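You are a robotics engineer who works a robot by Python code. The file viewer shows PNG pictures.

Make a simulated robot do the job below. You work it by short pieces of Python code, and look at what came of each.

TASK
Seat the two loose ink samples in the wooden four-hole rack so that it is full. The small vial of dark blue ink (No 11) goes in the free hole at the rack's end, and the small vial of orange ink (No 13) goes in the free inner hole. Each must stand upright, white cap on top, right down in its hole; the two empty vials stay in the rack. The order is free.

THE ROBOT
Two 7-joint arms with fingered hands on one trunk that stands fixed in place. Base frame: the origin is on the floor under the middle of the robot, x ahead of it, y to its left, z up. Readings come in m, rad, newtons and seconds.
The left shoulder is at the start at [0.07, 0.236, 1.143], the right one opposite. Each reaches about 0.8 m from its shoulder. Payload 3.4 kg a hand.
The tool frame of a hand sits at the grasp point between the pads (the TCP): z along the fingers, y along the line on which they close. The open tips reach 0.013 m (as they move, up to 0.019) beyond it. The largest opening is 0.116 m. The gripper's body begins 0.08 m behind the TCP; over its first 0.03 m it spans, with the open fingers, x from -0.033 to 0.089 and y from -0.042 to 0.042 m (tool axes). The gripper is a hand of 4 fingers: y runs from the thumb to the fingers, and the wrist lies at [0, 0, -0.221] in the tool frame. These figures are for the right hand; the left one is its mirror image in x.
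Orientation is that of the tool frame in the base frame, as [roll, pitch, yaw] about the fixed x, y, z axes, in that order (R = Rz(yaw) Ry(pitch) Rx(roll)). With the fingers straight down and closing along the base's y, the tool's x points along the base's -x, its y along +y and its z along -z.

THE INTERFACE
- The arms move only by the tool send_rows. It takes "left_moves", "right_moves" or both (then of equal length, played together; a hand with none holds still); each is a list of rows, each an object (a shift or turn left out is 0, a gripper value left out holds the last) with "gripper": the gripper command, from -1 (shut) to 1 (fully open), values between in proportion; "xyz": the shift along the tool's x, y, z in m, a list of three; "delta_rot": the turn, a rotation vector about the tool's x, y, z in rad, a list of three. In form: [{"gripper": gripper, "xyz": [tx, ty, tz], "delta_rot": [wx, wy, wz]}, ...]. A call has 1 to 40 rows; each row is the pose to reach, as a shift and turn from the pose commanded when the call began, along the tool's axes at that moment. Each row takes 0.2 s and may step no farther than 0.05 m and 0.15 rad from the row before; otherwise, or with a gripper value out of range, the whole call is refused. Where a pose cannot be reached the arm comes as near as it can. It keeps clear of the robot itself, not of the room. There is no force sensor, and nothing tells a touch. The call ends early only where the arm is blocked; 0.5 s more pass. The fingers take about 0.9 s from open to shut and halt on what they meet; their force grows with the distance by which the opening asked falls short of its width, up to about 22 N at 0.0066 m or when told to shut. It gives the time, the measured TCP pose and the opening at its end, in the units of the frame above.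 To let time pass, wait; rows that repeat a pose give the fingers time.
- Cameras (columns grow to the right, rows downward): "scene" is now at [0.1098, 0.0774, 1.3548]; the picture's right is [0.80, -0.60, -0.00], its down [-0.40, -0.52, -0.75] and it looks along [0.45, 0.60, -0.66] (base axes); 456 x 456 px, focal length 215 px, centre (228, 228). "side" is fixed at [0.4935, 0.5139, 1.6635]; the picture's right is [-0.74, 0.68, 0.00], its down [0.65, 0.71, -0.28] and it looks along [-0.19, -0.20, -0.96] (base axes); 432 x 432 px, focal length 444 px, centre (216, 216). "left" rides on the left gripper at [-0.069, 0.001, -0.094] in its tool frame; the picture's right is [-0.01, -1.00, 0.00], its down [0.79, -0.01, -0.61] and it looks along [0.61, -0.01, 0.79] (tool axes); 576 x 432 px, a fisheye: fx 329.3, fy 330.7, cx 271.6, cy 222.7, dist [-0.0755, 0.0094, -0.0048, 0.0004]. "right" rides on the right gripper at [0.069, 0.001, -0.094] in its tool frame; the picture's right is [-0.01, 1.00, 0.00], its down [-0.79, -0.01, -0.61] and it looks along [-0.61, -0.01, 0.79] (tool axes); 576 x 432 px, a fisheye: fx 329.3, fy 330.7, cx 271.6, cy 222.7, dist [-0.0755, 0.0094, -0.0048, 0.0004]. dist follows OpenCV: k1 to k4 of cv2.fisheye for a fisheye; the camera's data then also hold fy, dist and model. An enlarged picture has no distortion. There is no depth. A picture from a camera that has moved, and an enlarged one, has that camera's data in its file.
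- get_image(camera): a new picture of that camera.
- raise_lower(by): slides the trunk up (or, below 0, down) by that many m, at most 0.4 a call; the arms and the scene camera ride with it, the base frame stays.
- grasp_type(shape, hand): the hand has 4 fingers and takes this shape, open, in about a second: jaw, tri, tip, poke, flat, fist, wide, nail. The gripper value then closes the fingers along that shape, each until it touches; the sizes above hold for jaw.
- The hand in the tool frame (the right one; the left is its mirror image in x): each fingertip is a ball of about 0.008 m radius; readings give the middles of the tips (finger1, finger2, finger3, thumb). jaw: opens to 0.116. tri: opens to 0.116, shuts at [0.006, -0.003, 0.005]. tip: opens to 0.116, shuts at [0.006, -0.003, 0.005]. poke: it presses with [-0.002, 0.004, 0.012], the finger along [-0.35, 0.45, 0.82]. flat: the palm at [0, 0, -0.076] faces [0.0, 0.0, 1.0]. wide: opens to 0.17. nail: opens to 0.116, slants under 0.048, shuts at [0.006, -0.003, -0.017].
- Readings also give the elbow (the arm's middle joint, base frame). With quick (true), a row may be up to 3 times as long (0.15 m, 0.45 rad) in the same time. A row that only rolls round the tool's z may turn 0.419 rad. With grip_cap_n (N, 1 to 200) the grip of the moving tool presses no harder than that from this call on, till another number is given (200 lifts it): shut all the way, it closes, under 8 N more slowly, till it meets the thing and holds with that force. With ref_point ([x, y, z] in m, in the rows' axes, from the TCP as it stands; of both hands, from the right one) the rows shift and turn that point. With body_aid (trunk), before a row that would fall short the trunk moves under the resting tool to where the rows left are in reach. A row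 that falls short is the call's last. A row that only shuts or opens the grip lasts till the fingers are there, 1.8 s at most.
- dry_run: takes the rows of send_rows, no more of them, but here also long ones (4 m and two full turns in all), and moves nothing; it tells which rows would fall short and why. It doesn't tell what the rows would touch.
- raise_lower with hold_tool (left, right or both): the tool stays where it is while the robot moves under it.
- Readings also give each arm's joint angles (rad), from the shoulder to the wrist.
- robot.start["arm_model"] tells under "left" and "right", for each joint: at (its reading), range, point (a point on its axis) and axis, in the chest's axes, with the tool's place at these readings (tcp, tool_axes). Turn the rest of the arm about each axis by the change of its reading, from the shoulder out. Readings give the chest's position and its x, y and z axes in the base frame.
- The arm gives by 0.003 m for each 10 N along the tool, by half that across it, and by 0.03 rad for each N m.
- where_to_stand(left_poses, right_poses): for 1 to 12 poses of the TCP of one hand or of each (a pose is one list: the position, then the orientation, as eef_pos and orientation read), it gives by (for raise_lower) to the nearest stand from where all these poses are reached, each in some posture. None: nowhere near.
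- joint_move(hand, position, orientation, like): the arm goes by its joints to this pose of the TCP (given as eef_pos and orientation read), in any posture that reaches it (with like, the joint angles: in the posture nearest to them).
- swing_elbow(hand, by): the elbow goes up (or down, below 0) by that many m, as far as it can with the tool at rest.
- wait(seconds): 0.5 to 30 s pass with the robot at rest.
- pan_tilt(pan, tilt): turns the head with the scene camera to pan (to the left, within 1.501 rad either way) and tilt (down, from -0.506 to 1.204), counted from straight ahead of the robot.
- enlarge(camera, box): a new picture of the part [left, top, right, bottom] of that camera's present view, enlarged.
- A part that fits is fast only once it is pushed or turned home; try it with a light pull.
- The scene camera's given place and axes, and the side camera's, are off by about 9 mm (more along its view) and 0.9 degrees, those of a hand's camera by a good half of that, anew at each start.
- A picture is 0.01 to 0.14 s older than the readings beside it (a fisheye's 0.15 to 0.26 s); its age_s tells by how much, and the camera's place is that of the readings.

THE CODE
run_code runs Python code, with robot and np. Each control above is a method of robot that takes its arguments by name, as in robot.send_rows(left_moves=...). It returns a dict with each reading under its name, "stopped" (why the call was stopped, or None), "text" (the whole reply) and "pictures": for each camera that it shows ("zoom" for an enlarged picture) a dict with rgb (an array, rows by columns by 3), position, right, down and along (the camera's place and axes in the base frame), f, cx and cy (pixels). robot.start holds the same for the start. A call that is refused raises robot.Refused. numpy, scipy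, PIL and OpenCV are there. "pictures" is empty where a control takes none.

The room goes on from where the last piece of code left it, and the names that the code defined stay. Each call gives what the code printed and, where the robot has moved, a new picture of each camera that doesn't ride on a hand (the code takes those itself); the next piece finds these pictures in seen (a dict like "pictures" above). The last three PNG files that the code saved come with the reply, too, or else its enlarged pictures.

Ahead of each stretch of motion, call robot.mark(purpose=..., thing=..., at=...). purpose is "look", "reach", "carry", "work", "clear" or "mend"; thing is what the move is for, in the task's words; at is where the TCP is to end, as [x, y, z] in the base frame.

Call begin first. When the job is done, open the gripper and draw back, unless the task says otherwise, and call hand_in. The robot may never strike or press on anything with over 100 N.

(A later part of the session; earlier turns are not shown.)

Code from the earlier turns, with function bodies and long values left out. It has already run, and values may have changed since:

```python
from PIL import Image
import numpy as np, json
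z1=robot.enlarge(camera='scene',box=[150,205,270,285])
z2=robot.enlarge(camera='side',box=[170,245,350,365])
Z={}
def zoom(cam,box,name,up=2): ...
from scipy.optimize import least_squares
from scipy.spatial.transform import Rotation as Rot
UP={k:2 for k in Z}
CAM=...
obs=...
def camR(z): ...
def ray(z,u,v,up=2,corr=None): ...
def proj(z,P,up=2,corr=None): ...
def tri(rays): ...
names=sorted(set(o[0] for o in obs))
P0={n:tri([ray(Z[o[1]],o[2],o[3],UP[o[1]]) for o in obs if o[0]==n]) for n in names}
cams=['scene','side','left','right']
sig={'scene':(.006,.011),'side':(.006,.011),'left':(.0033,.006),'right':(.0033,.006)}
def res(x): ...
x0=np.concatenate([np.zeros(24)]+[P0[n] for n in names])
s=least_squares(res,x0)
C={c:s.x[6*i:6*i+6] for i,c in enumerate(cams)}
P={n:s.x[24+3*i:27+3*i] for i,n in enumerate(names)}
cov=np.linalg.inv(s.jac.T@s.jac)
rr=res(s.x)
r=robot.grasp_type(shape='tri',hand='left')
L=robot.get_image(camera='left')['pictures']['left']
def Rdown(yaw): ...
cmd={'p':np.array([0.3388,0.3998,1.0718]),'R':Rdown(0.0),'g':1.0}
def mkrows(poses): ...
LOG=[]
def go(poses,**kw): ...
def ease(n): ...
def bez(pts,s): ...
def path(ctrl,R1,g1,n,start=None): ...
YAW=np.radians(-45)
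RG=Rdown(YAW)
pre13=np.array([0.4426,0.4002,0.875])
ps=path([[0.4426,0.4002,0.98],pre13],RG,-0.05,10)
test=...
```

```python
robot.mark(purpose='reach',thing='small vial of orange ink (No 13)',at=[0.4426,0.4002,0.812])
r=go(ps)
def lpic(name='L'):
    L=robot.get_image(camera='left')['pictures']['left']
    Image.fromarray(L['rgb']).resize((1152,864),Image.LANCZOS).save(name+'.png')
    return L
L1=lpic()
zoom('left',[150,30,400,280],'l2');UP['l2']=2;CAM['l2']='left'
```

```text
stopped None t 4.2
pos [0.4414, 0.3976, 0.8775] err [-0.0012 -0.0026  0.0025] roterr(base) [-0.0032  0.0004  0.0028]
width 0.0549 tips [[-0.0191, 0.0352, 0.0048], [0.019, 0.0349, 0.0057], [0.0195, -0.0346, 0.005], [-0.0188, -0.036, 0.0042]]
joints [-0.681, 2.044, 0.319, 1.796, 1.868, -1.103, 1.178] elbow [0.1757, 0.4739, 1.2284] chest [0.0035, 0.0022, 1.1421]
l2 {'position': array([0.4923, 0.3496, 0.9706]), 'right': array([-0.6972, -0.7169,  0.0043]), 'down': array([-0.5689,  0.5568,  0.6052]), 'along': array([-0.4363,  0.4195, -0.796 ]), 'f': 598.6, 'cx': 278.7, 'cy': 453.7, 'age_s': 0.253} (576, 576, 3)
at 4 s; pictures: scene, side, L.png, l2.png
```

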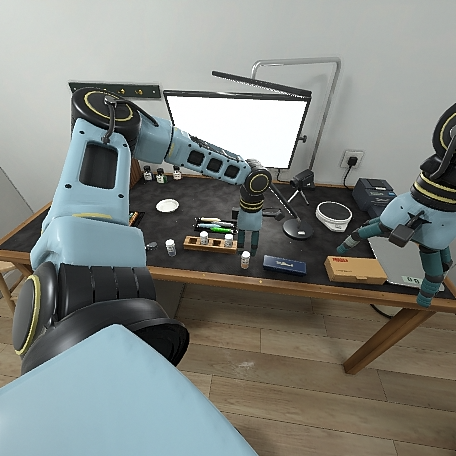

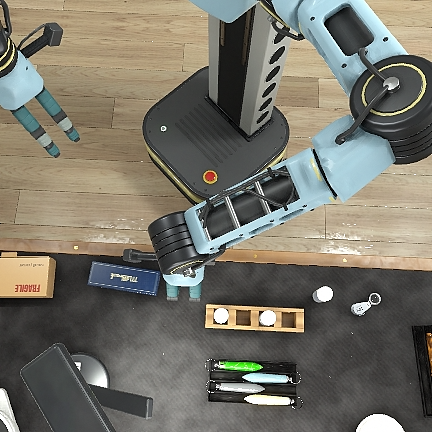

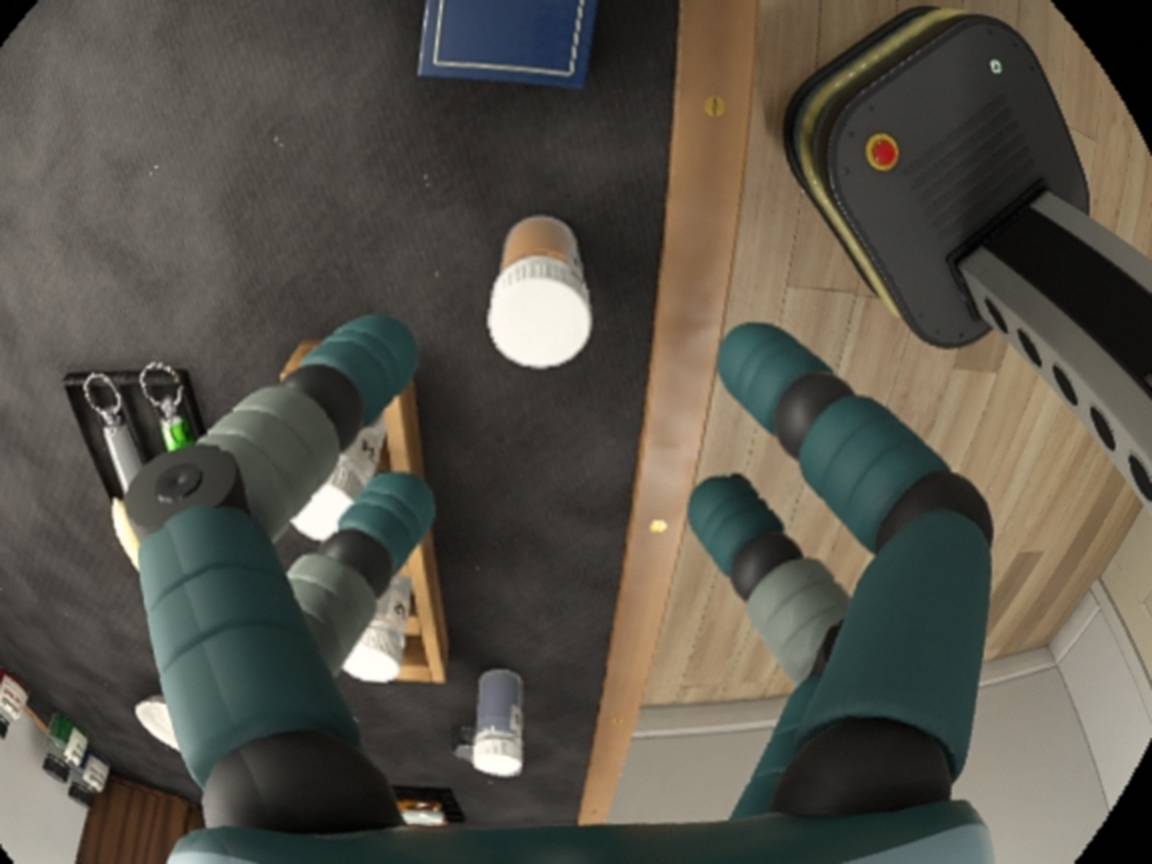

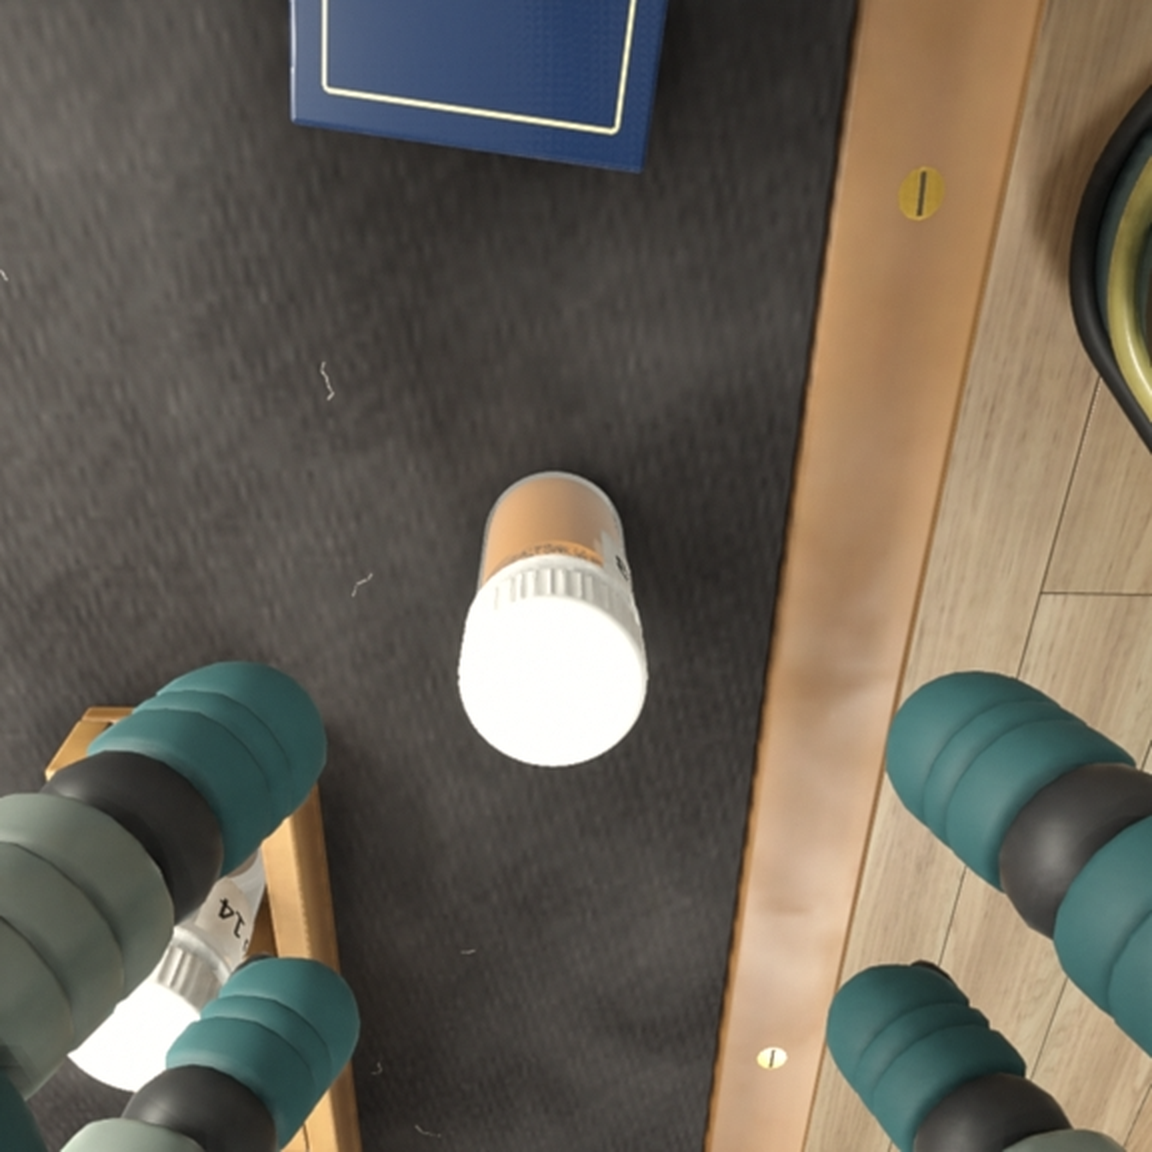

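```python
rr_=robot.get_image(camera='left');print(rr_['text'])
zoom('left',[225,95,315,195],'l2a');zoom('left',[160,300,320,400],'l2b')
for k in('l2a','l2b'):UP[k]=2;CAM[k]='left'
```

```text
taken
l2a {'position': array([0.4923, 0.3496, 0.9706]), 'right': array([-0.6972, -0.7169,  0.0043]), 'down': array([-0.5689,  0.5568,  0.6052]), 'along': array([-0.4363,  0.4195, -0.796 ]), 'f': 1737.5, 'cx': 297.1, 'cy': 721.7, 'age_s': 0.253} (576, 576, 3)
l2b {'position': array([0.4923, 0.3496, 0.9706]), 'right': array([-0.6972, -0.7169,  0.0043]), 'down': array([-0.5689,  0.5568,  0.6052]), 'along': array([-0.4363,  0.4195, -0.796 ]), 'f': 994.0, 'cx': 407.5, 'cy': -153.9, 'age_s': 0.253} (576, 576, 3)
at 4 s; pictures: l2a.png, l2b.png
```

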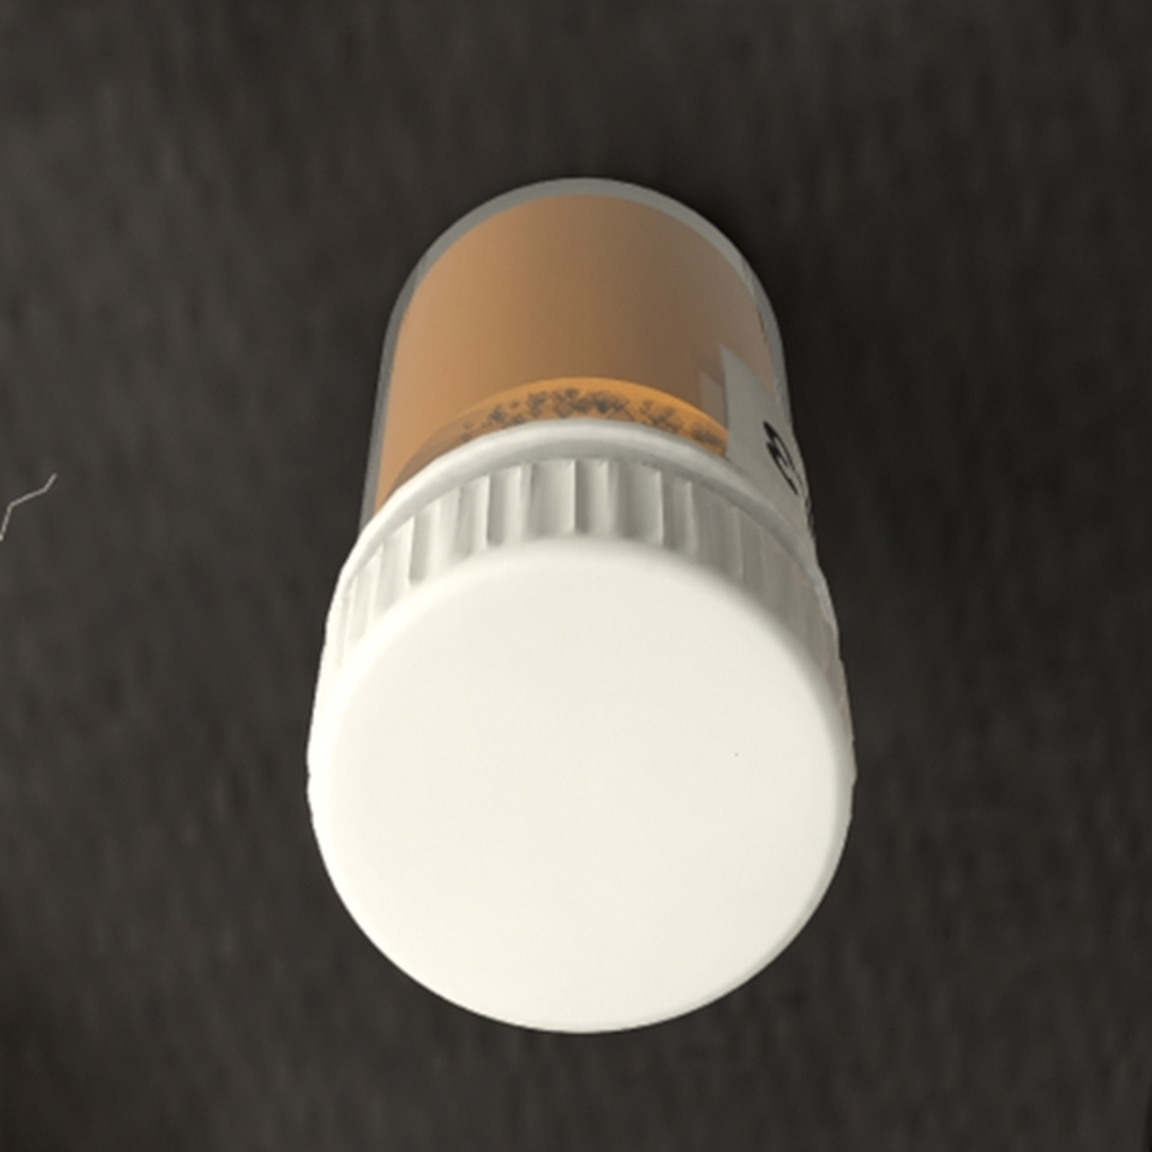

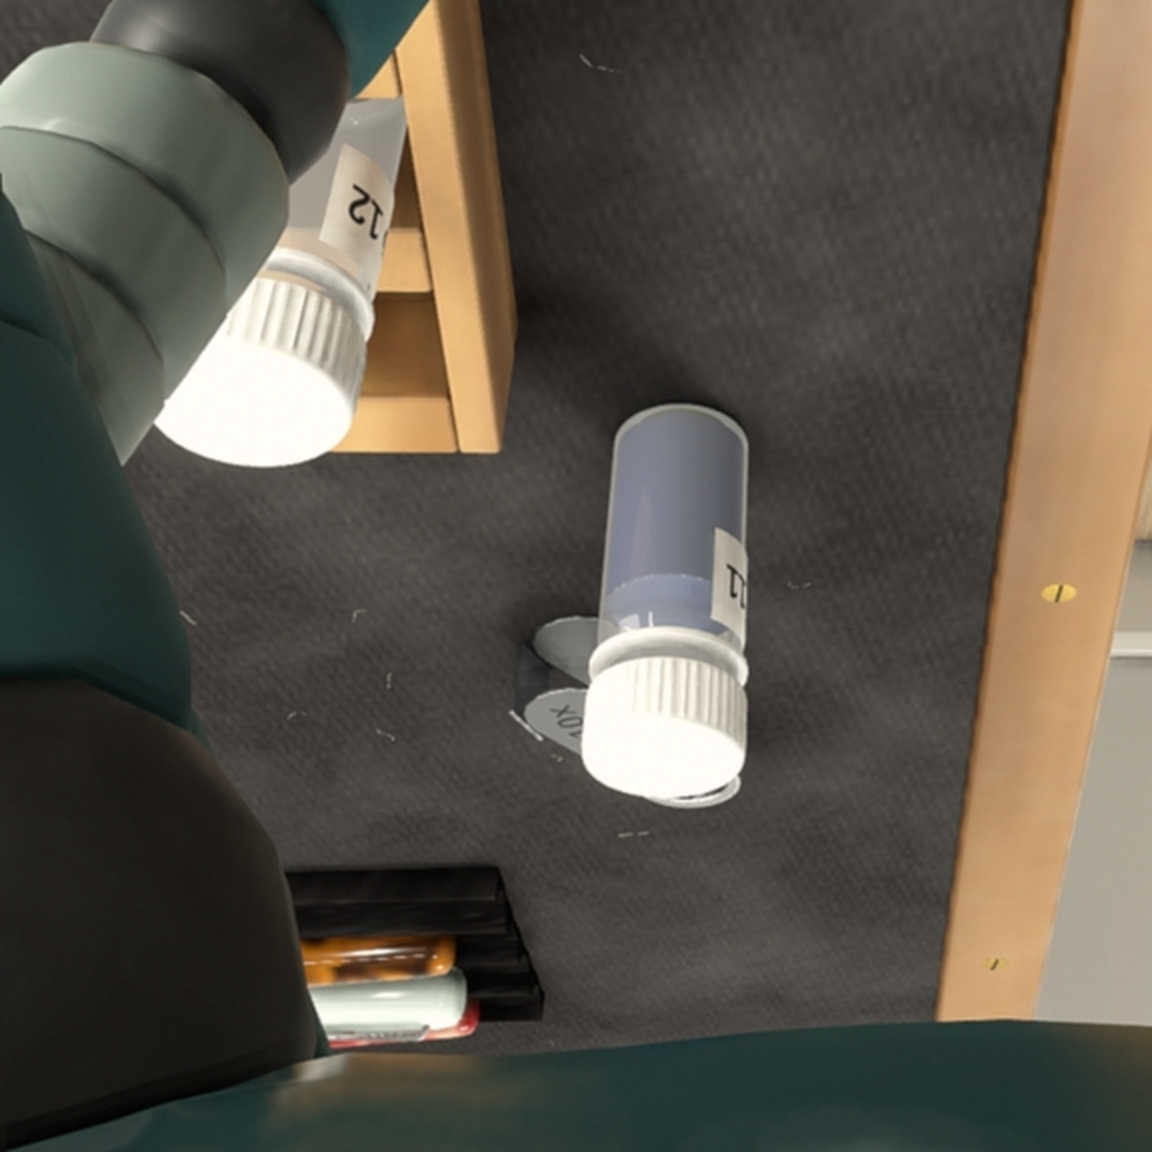

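```python
import cv2
from scipy.ndimage import map_coordinates, gaussian_filter
def radial_edge(name,c,angs,r0,r1,chan=None,sign=-1):
    im=Z[name]['rgb'].astype(float)
    g=im.mean(2) if chan is None else chan(im)
    g=gaussian_filter(g,0.7)
    out=[]
    for a in np.radians(angs):
        rs=np.arange(r0,r1,0.25)
        u=c[0]+rs*np.cos(a);v=c[1]+rs*np.sin(a)
        pr=map_coordinates(g,[v/2-.5,u/2-.5],order=3)
        i=np.argmax(sign*np.gradient(pr))
        out.append((u[i],v[i]))
    return np.array(out)
cap13=radial_edge('l2a',(582,785),np.arange(5,176,15),230,290)
foot13=radial_edge('l2a',(583,370),np.arange(205,336,13),186,215)
teal=lambda im:(im[...,1]+im[...,2])/2-im[...,0]
tipsil={}
tipsil[(-1,1)]=radial_edge('l2',(243,745),np.arange(-100,21,15),65,100,teal)
tipsil[(-1,-1)]=radial_edge('l2',(972,757),np.arange(160,281,15),65,100,teal)
tipsil[(1,1)]=radial_edge('l2',(293,1022),np.arange(-85,21,15),50,80,teal)
tipsil[(1,-1)]=radial_edge('l2',(892,1028),np.arange(160,266,15),50,80,teal)
def draw(name,ptsl,out,rad=3):
    im=np.array(Image.open(name+'.png').convert('RGB'))
    for pts,col in ptsl:
        for p in np.atleast_2d(pts): cv2.circle(im,(int(round(p[0]*4)),int(round(p[1]*4))),rad*4,col,-1,cv2.LINE_AA,2)
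    Image.fromarray(im).save(out)
draw('l2a',[(cap13,(255,0,0)),(foot13,(0,255,0))],'o1.png')
draw('l2',[(v,(255,0,0)) for v in tipsil.values()],'o2.png')
```

```text
at 4 s; pictures: o1.png, o2.png
```

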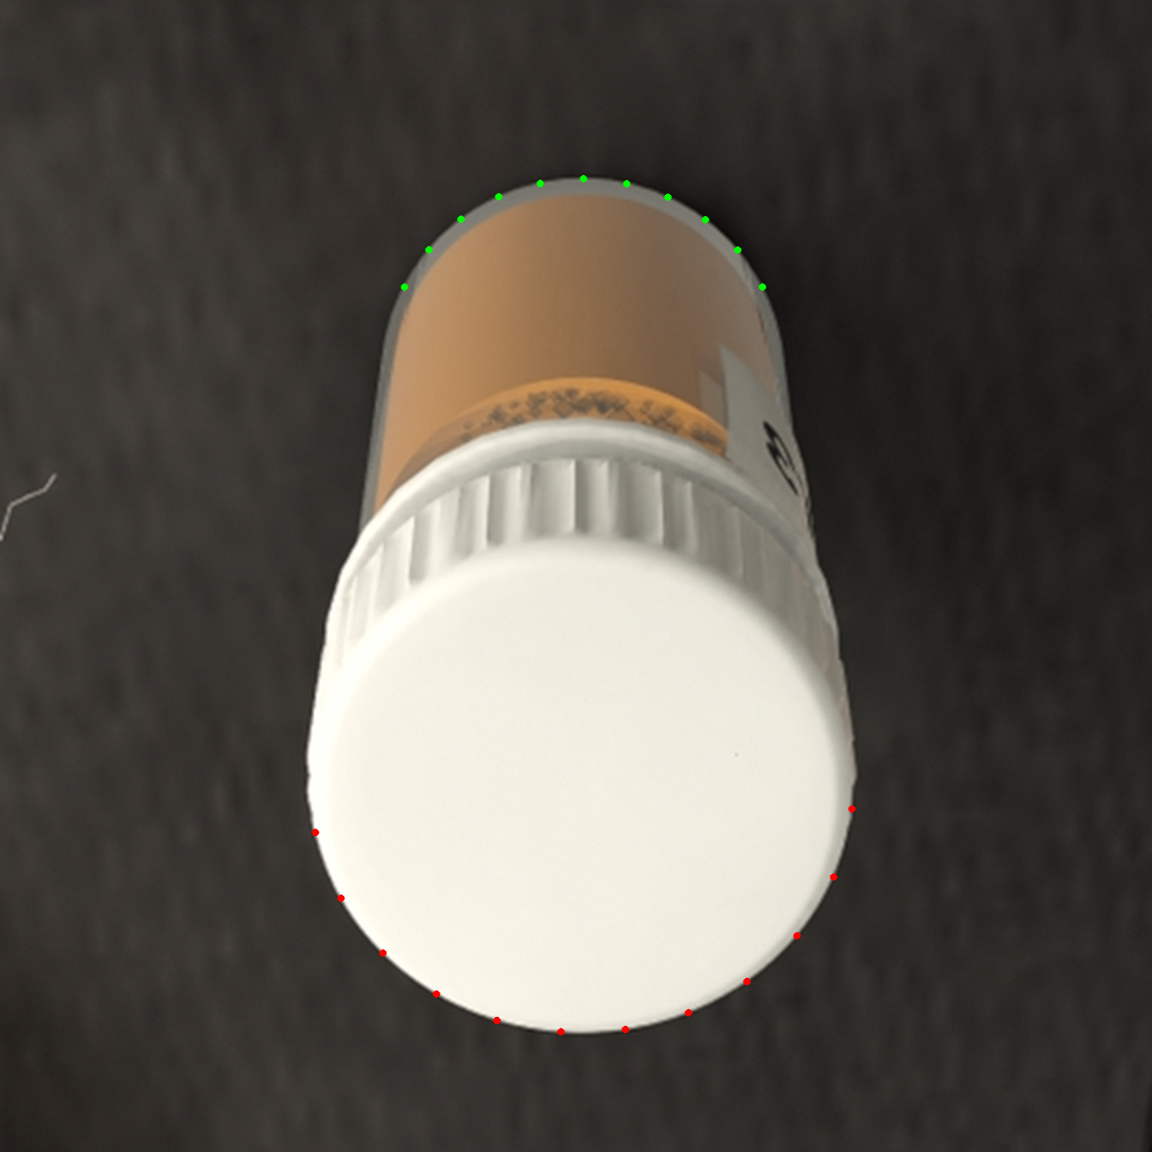

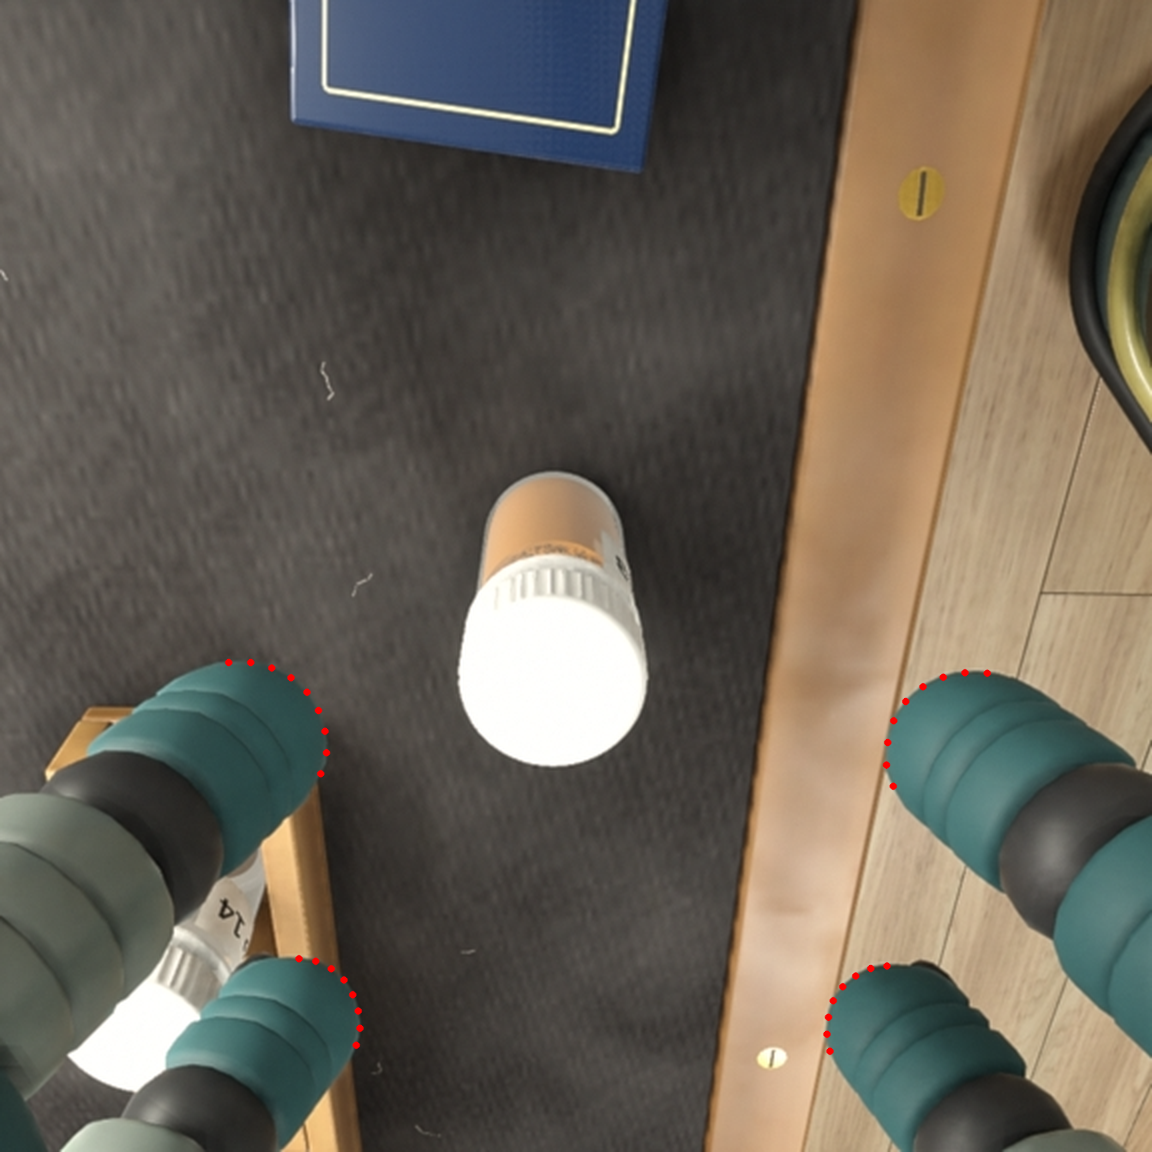

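```python
SHOT={'lA':0,'lB':0,'l2':1,'l2a':1,'l2b':1}
def tp(r): return (np.array(r['left_eef_pos']),Rot.from_euler('xyz',r['left_orientation']).as_matrix())
TCP={0:tp(robot.start),1:tp(LOG[0][1])}
obs=[o for o in obs if not(o[0]=='NR' and o[1] in('lB','rA'))]
obs+=[('S2','l2',921,193),('S1','l2',771,1058),('NL','l2b',499,452),('FR','l2',88,708),('c11','l2b',664,752)]
circ=[('c13','top','l2a',cap13),('c13','foot','l2a',foot13)]
tipobs=[('l2',0.0549,tipsil)]
extra=[]
def orth(R):
    U,S,Vt=np.linalg.svd(R);return U@Vt
def campose(im,V):
    z=Z[im];R=orth(camR(z));p=np.array(z['position']);c=V['cam_'+CAM[im]]
    p=p+R@c[:3];R=R@Rot.from_rotvec(c[3:]).as_matrix()
    if im in SHOT:
        k=SHOT[im];n=V['shot%d'%k];D=Rot.from_rotvec(n[3:]).as_matrix();t=TCP[k][0]
        p=t+n[:3]+D@(p-t);R=D@R
    return p,R
def toolpose(k,V):
    n=V['shot%d'%k];return TCP[k][0]+n[:3],Rot.from_rotvec(n[3:]).as_matrix()@TCP[k][1]
def rays(im,uv,V):
    p,R=campose(im,V);z=Z[im];uv=np.atleast_2d(uv)/UP[im]
    d=np.c_[(uv[:,0]-z['cx'])/z['f'],(uv[:,1]-z['cy'])/z['f'],np.ones(len(uv))]@R.T
    return p,d/np.linalg.norm(d,axis=1)[:,None]
def onz(im,uv,h,V):
    p,d=rays(im,uv,V);return p+d*((h-p[2])/d[:,2])[:,None]
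def prj(im,Pw,V):
    p,R=campose(im,V);z=Z[im];q=(np.atleast_2d(Pw)-p)@R
    return np.c_[q[:,0]/q[:,2]*z['f']+z['cx'],q[:,1]/q[:,2]*z['f']+z['cy']]*UP[im]
V={'cam_'+c:C[c].copy() for c in cams}
V.update({n:P[n].copy() for n in names})
V.update({'shot0':np.zeros(6),'shot1':np.zeros(6),'rcap':np.array([.013]),'rbody':np.array([.0125]),'ztab':np.array([.764]),'rtip':np.array([.008]),'tipz':np.array([0.005])})
def resid(V,verbose=False):
    r=[]
    for n,im,u,v in obs:
        p,d=rays(im,[u,v],V);d=d[0];w=V[n]-p
        sg=0.0005 if CAM[im]!='left' else 0.0003
        if n[0]=='c': sg=0.0008
        e=(w-d*(w@d));r+=list(e/sg)
        if verbose: print((n,im,round(np.linalg.norm(e)*1e3,2)),end=' ')
    for n,kind,im,pts in circ:
        h,rad=(V[n][2],V['rcap'][0]) if kind=='top' else (V['ztab'][0]+0.0005,V['rbody'][0])
        q=onz(im,pts,h,V);e=np.linalg.norm(q[:,:2]-V[n][:2],axis=1)-rad;r+=list(e/0.0003)
        if verbose: print('\n',n,kind,im,(e*1e3).round(2))
    for im,wd,sil in tipobs:
        t,R=toolpose(SHOT[im],V)
        for (sx,sy),pts in sil.items():
            c=t+R@np.array([sx*0.019,sy*(wd/2+0.008),V['tipz'][0]])
            p,d=rays(im,pts,V);w=c-p
            e=np.linalg.norm(np.cross(d,w),axis=1)-V['rtip'][0];r+=list(e/0.0007)
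            if verbose: print('tip',im,sx,sy,(e*1e3).round(2))
    for c in cams: r+=list(V['cam_'+c][:3]/sig[c][0])+list(V['cam_'+c][3:]/sig[c][1])
    for k in TCP: r+=list(V['shot%d'%k][:3]/0.0005)+list(V['shot%d'%k][3:]/0.002)
    zz=[V[n][2] for n in('NL','FL','NR','FR')]
    r+=list((np.array(zz)-np.mean(zz))/0.0002)
    r+=[(V['S1'][2]-V['S2'][2])/.0002,(V['c11'][2]-V['c13'][2])/.0003,(V['c12'][2]-V['c14'][2])/.0003,(V['ztab'][0]-V['S1'][2])/0.001,(V['tipz'][0]-.005)/.0005,(V['rtip'][0]-.008)/.0005]
    for f in extra: r+=list(f(V,verbose))
    return np.array(r)
def solve(verbose=True):
    ks=list(V);sz=[len(V[k]) for k in ks];off=np.r_[0,np.cumsum(sz)]
    un=lambda x:{k:x[off[i]:off[i+1]] for i,k in enumerate(ks)}
    s=least_squares(lambda x:resid(un(x)),np.concatenate([V[k] for k in ks]),x_scale=1e-3,loss='soft_l1',f_scale=2.0)
    V.update(un(s.x));sd=un(np.sqrt(np.diag(np.linalg.pinv(s.jac.T@s.jac))))
    print('cost',s.cost)
    for k in ks: print(k,V[k].round(4),'+-',sd[k].round(4))
    if verbose: resid(V,True)
solve()
t,R=toolpose(1,V);print('c13 in tool',(R.T@(V['c13']-t)).round(4),'c13-tcp',(V['c13']-t).round(4))
```

```text
cost 132.95549818351253
cam_scene [ 0.004   0.0084  0.008  -0.0069  0.0159  0.0002] +- [0.0036 0.004  0.0027 0.0052 0.0048 0.0032]
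cam_side [ 0.0041  0.0012  0.003  -0.0098  0.0054 -0.0059] +- [0.0048 0.0045 0.0033 0.0053 0.0055 0.004 ]
cam_left [-0.004  -0.0022 -0.0084  0.0055  0.0005 -0.0019] +- [0.0005 0.0006 0.0011 0.0026 0.0034 0.0028]
cam_right [-0.0012  0.0009 -0.0053  0.0099 -0.0014  0.0061] +- [0.0017 0.0021 0.0024 0.0044 0.0038 0.0034]
FL [0.3525 0.6238 0.7866] +- [0.0012 0.0016 0.0019]
FR [0.486  0.4897 0.7864] +- [0.0008 0.0011 0.0019]
NL [0.3218 0.5932 0.7868] +- [0.0012 0.0015 0.0019]
NR [0.4554 0.4597 0.7867] +- [0.0009 0.001  0.0019]
S1 [0.3148 0.4534 0.7619] +- [0.0011 0.001  0.0019]
S2 [0.4448 0.3231 0.7618] +- [0.0008 0.0007 0.0019]
c11 [0.2782 0.5978 0.8204] +- [0.0014 0.0016 0.0017]
c12 [0.3887 0.5573 0.8263] +- [0.0011 0.0014 0.0019]
c13 [0.4453 0.4019 0.8205] +- [0.0007 0.0007 0.0017]
c14 [0.4502 0.4956 0.8263] +- [0.0009 0.0011 0.0019]
g [0.4546 0.6184 0.7702] +- [0.0011 0.0017 0.0023]
shot0 [-0.0003 -0.0005 -0.0001 -0.0021  0.0017 -0.0018] +- [0.0005 0.0005 0.0005 0.0021 0.0021 0.0019]
shot1 [ 0.0003  0.0005  0.0001 -0.0005 -0.0044  0.0016] +- [0.0005 0.0005 0.0005 0.0019 0.003  0.0019]
rcap [0.0134] +- [0.0002]
rbody [0.0124] +- [0.0003]
ztab [0.7622] +- [0.0021]
rtip [0.0078] +- [0.0002]
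tipz [0.0051] +- [0.0005]
('NL', 'sA', np.float64(0.36)) ('FL', 'sA', np.float64(0.09)) ('FR', 'sB', np.float64(0.4)) ('NR', 'sB', np.float64(0.65)) ('NR', 'dA', np.float64(0.48)) ('FR', 'dA', np.float64(0.85)) ('NL', 'dB', np.float64(0.16)) ('FL', 'dB', np.float64(0.27)) ('FL', 'lA', np.float64(0.08)) ('NL', 'lA', np.float64(0.11)) ('NL', 'lB', np.float64(0.04)) ('FR', 'lA', np.float64(0.41)) ('NL', 'rA', np.float64(0.53)) ('FL', 'rA', np.float64(0.46)) ('FR', 'rA', np.float64(0.39)) ('S1', 'sA', np.float64(0.28)) ('S1', 'lB', np.float64(0.27)) ('S1', 'rA', np.float64(0.47)) ('S1', 'z2', np.float64(0.17)) ('S2', 'sB', np.float64(0.21)) ('S2', 'rA', np.float64(0.38)) ('c11', 'sA', np.float64(0.72)) ('c11', 'dB', np.float64(0.33)) ('c11', 'lA', np.float64(0.67)) ('c12', 'sA', np.float64(0.4)) ('c12', 'dB', np.float64(0.16)) ('c12', 'lA', np.float64(0.41)) ('c13', 'sB', np.float64(0.96)) ('c13', 'dA', np.float64(0.78)) ('c13', 'rA', np.float64(0.5)) ('c14', 'sB', np.float64(0.37)) ('c14', 'dA', np.float64(0.18)) ('c14', 'lA', np.float64(0.43)) ('c14', 'rA', np.float64(0.83)) ('g', 'sB', np.float64(0.2)) ('g', 'dC', np.float64(0.16)) ('g', 'lA', np.float64(0.12)) ('S2', 'l2', np.float64(0.13)) ('S1', 'l2', np.float64(0.31)) ('NL', 'l2b', np.float64(0.48)) ('FR', 'l2', np.float64(11.67)) ('c11', 'l2b', np.float64(1.1)) 
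 c13 top l2a [-0.03 -0.03 -0.    0.02  0.02  0.03  0.02  0.04  0.02 -0.01 -0.03 -0.04]

 c13 foot l2a [ 0.06  0.04  0.01 -0.01 -0.05 -0.05 -0.06 -0.03 -0.01  0.03  0.06]
tip l2 -1 1 [-0.22 -0.25 -0.26 -0.18 -0.12 -0.1  -0.06  0.05  0.04]
tip l2 -1 -1 [ 0.01 -0.04 -0.22 -0.21 -0.24 -0.32 -0.4  -0.45 -0.4 ]
tip l2 1 1 [ 0.25  0.37  0.36  0.29  0.12  0.03  0.02 -0.09]
tip l2 1 -1 [0.15 0.16 0.16 0.3  0.31 0.25 0.24 0.09]
c13 in tool [0.0004 0.0052 0.0571] c13-tcp [ 0.0036  0.0038 -0.0571]
at 4 s; pictures: none, as the robot has not moved
```

```python
obs=[o for o in obs if not(o[0]=='FR' and o[1]=='l2')]
import io,contextlib
with contextlib.redirect_stdout(io.StringIO()): solve(False)
t,R=toolpose(1,V);d=V['c13']-t;print(d.round(4),V['c13'].round(4),V['rcap'],V['rbody'],V['cam_left'].round(4))
gr13=cmd['p']+d+np.array([0,0,-0.0005])
print(gr13)
G=lambda w:w/0.058-1
robot.mark(purpose='reach',thing='small vial of orange ink (No 13)',at=[float(a) for a in gr13])
r=go(path([[gr13[0],gr13[1],0.855],gr13],RG,G(0.028),6))
def shot(k,r,zooms):
    TCP[k]=tp(r);V['shot%d'%k]=np.zeros(6)
    for nm,box in zooms.items():
        zoom('left',box,nm);UP[nm]=2;CAM[nm]='left';SHOT[nm]=k
shot(2,r,{'l3':[190,110,370,290]})
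L2=lpic()
```

```text
[ 0.0034  0.0037 -0.056 ] [0.445  0.4016 0.8215] [0.01311369] [0.01225157] [-0.004  -0.0027 -0.0087  0.0015  0.0007 -0.0025]
[0.44602301 0.40389525 0.81854845]
stopped None t 5.9
pos [0.4447, 0.4019, 0.8199] err [-0.0013 -0.002   0.0014] roterr(base) [-0.004   0.0011  0.0048]
width 0.0268 tips [[-0.0194, 0.0211, 0.0045], [0.0187, 0.0208, 0.0036], [0.0187, -0.0207, 0.0055], [-0.0188, -0.0221, 0.0047]]
joints [-0.885, 2.091, 0.346, 1.728, 1.855, -0.946, 1.169] elbow [0.1969, 0.4656, 1.2123] chest [0.0036, 0.0022, 1.1421]
l3 {'position': array([0.4938, 0.3541, 0.9143]), 'right': array([-0.6981, -0.7159,  0.0052]), 'down': array([-0.5675,  0.5577,  0.6057]), 'along': array([-0.4366,  0.42  , -0.7956]), 'f': 968.6, 'cx': 259.0, 'cy': 364.2, 'age_s': 0.253} (576, 576, 3)
at 6 s; pictures: scene, side, l3.png, L.png
```

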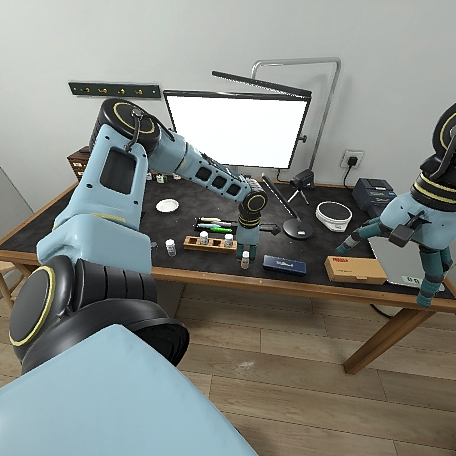

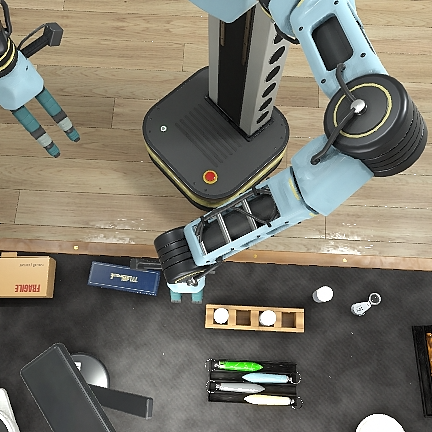

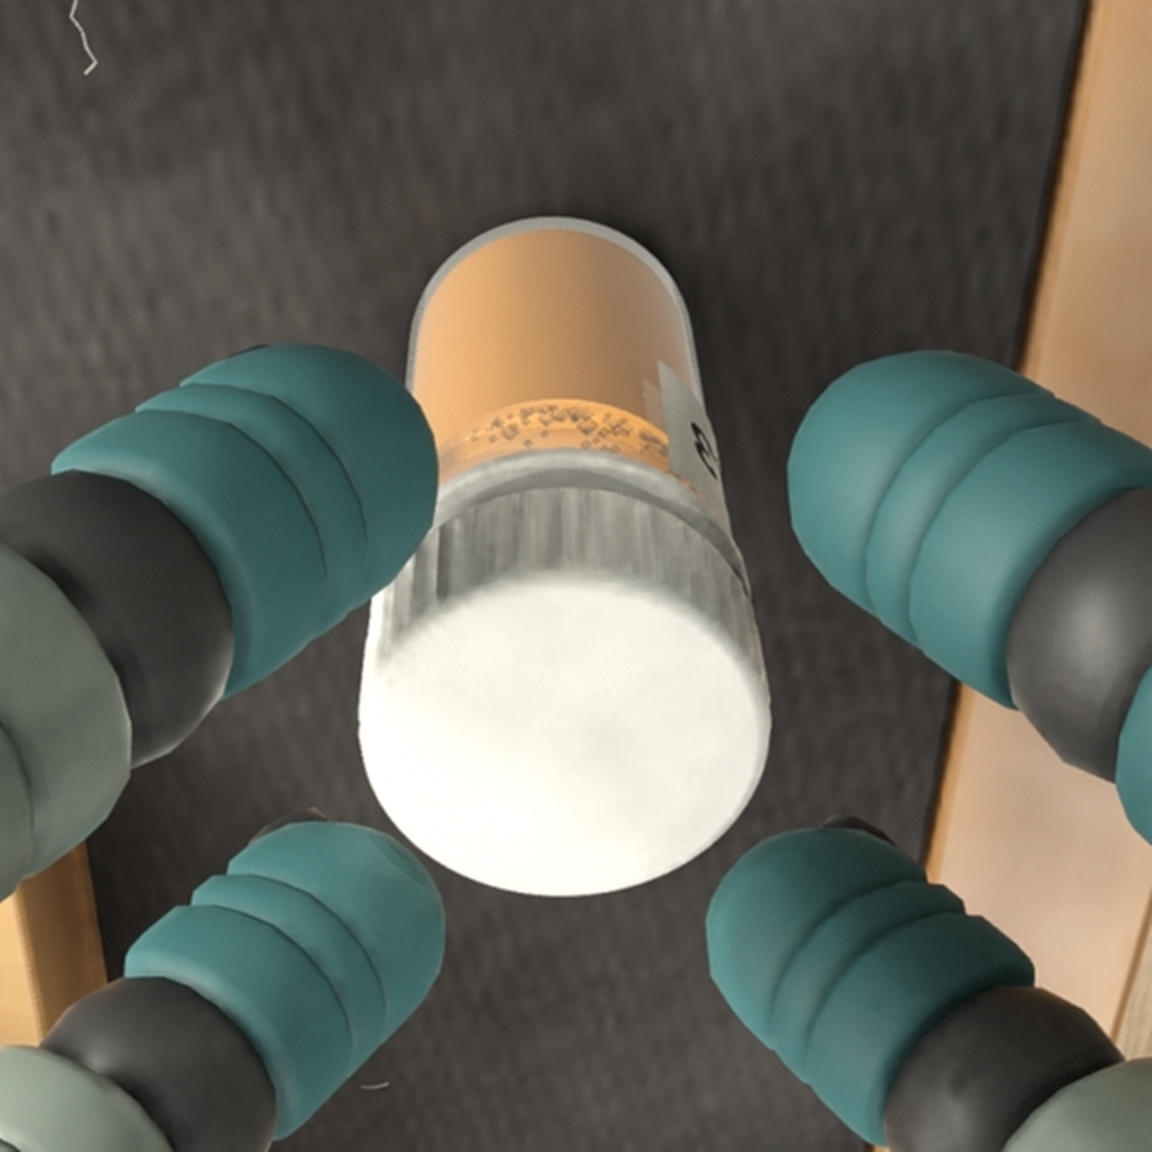

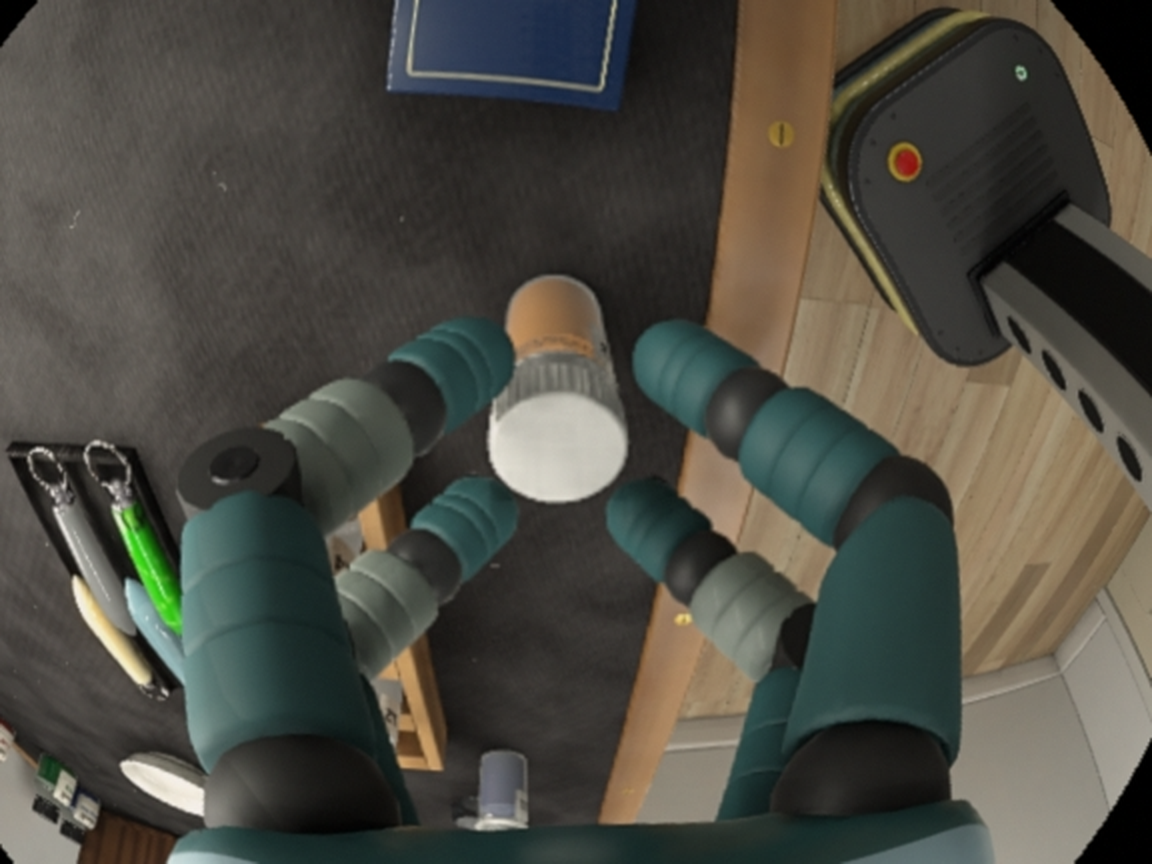

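```python
cap13b=radial_edge('l3',(565,720),np.arange(5,176,15),160,220)
foot13b=radial_edge('l3',(553,357),np.arange(205,336,13),130,155)
ts={}
ts[(-1,1)]=radial_edge('l3',(310,475),np.arange(-90,11,15),110,150,teal)
ts[(-1,-1)]=radial_edge('l3',(918,478),np.arange(170,271,15),110,150,teal)
ts[(1,1)]=radial_edge('l3',(340,922),np.arange(-80,21,15),85,120,teal)
ts[(1,-1)]=radial_edge('l3',(810,928),np.arange(160,261,15),85,120,teal)
shot(2,r,{'l3w':[290,30,440,340]})
draw('l3',[(cap13b,(255,0,0)),(foot13b,(0,255,0))]+[(v,(255,0,255)) for v in ts.values()],'o1.png')
circ+=[('c13','top','l3',cap13b),('c13','foot','l3',foot13b)]
tipobs+=[('l3',0.0268,ts)]
solve(True)
t,R=toolpose(2,V);print('c13 in tool',(R.T@(V['c13']-t)).round(4),'c13-tcp',(V['c13']-t).round(4))
```

```text
l3w {'position': array([0.4938, 0.3541, 0.9143]), 'right': array([-0.6981, -0.7159,  0.0052]), 'down': array([-0.5675,  0.5577,  0.6057]), 'along': array([-0.4366,  0.42  , -0.7956]), 'f': 471.7, 'cx': 109.9, 'cy': 374.9, 'age_s': 0.253} (576, 576, 3)
cost 110.12370084178423
cam_scene [ 0.0052  0.012   0.0087 -0.0045  0.0119 -0.0018] +- [0.0036 0.0041 0.0025 0.0054 0.0048 0.0032]
cam_side [ 0.0044  0.0022  0.0047 -0.0101  0.0064 -0.0095] +- [0.0049 0.0046 0.0031 0.0053 0.0056 0.004 ]
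cam_left [-0.0048 -0.0054 -0.0056  0.0003  0.0018 -0.0039] +- [0.0004 0.0006 0.0011 0.0024 0.0029 0.0028]
cam_right [-0.0016 -0.0009 -0.0033  0.0083  0.0021  0.0046] +- [0.0016 0.002  0.0023 0.0042 0.0037 0.0034]
FL [0.351  0.6254 0.7837] +- [0.0012 0.0014 0.0016]
FR [0.4849 0.4921 0.7836] +- [0.0009 0.0009 0.0016]
NL [0.3205 0.5948 0.7838] +- [0.0012 0.0013 0.0016]
NR [0.4546 0.4614 0.7838] +- [0.0009 0.0009 0.0016]
S1 [0.3138 0.4547 0.7583] +- [0.0011 0.0009 0.0017]
S2 [0.4447 0.3242 0.7583] +- [0.0007 0.0006 0.0017]
c11 [0.2766 0.5997 0.8165] +- [0.0014 0.0014 0.0015]
c12 [0.3876 0.5589 0.8233] +- [0.0011 0.0012 0.0017]
c13 [0.4451 0.4026 0.8165] +- [0.0007 0.0006 0.0015]
c14 [0.4493 0.4973 0.8233] +- [0.0009 0.001  0.0017]
g [0.4531 0.6203 0.7674] +- [0.0011 0.0014 0.002 ]
shot0 [-0.0001 -0.0001  0.0002  0.      0.0002 -0.0001] +- [0.0005 0.0005 0.0005 0.0018 0.0018 0.0017]
shot1 [ 0.      0.0007 -0.0004 -0.0001 -0.0008  0.0001] +- [0.0004 0.0004 0.0004 0.0018 0.0018 0.0017]
rcap [0.0132] +- [0.0002]
rbody [0.0124] +- [0.0002]
ztab [0.7591] +- [0.0018]
rtip [0.01] +- [0.0003]
tipz [0.0049] +- [0.0005]
shot2 [ 0.0001 -0.0004  0.0002 -0.0003 -0.0008 -0.    ] +- [0.0004 0.0004 0.0004 0.0019 0.0019 0.002 ]
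('NL', 'sA', np.float64(0.14)) ('FL', 'sA', np.float64(0.17)) ('FR', 'sB', np.float64(0.41)) ('NR', 'sB', np.float64(0.55)) ('NR', 'dA', np.float64(0.42)) ('FR', 'dA', np.float64(0.57)) ('NL', 'dB', np.float64(0.26)) ('FL', 'dB', np.float64(0.3)) ('FL', 'lA', np.float64(0.14)) ('NL', 'lA', np.float64(0.13)) ('NL', 'lB', np.float64(0.01)) ('FR', 'lA', np.float64(0.16)) ('NL', 'rA', np.float64(0.32)) ('FL', 'rA', np.float64(0.47)) ('FR', 'rA', np.float64(0.39)) ('S1', 'sA', np.float64(0.25)) ('S1', 'lB', np.float64(0.02)) ('S1', 'rA', np.float64(0.38)) ('S1', 'z2', np.float64(0.29)) ('S2', 'sB', np.float64(0.2)) ('S2', 'rA', np.float64(0.26)) ('c11', 'sA', np.float64(0.81)) ('c11', 'dB', np.float64(0.27)) ('c11', 'lA', np.float64(0.66)) ('c12', 'sA', np.float64(0.43)) ('c12', 'dB', np.float64(0.18)) ('c12', 'lA', np.float64(0.46)) ('c13', 'sB', np.float64(1.22)) ('c13', 'dA', np.float64(0.12)) ('c13', 'rA', np.float64(1.05)) ('c14', 'sB', np.float64(0.44)) ('c14', 'dA', np.float64(0.18)) ('c14', 'lA', np.float64(0.41)) ('c14', 'rA', np.float64(0.85)) ('g', 'sB', np.float64(0.05)) ('g', 'dC', np.float64(0.18)) ('g', 'lA', np.float64(0.08)) ('S2', 'l2', np.float64(0.02)) ('S1', 'l2', np.float64(0.04)) ('NL', 'l2b', np.float64(0.21)) ('c11', 'l2b', np.float64(0.65)) 
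 c13 top l2a [ 0.1   0.04  0.01 -0.01 -0.02 -0.02 -0.02  0.01  0.01  0.03  0.06  0.12]

 c13 foot l2a [-0.01 -0.    0.    0.02  0.    0.02  0.03  0.06  0.07  0.1   0.13]

 c13 top l3 [-0.01 -0.08 -0.07 -0.04 -0.02 -0.04 -0.02 -0.03 -0.02 -0.02 -0.01  0.07]

 c13 foot l3 [-0.05 -0.04 -0.05 -0.08 -0.06 -0.07 -0.06 -0.04 -0.01  0.01  0.02]
tip l2 -1 1 [-0.49 -0.48 -0.57 -0.68 -0.92 -1.31 -1.77 -2.22 -2.82]
tip l2 -1 -1 [-1.45 -0.8  -0.41  0.02  0.23  0.23  0.07 -0.22 -0.57]
tip l2 1 1 [ 0.67  0.68  0.45  0.03 -0.59 -1.24 -1.9  -2.72]
tip l2 1 -1 [-1.13 -0.46  0.1   0.67  0.98  1.09  1.1   0.85]
tip l3 -1 1 [-1.46 -0.46  0.47  2.33  1.79  2.14  2.28]
tip l3 -1 -1 [-0.28 -0.25 -0.45 -0.75 -1.13 -1.64 -2.22]
tip l3 1 1 [-0.23  0.6   1.21  1.71  2.11  2.26  2.26]
tip l3 1 -1 [1.77 1.83 1.89 1.59 1.19 0.77 0.14]
c13 in tool [0.0006 0.0011 0.0036] c13-tcp [ 0.0003  0.0012 -0.0036]
at 6 s; pictures: l3w.png, o1.png
```

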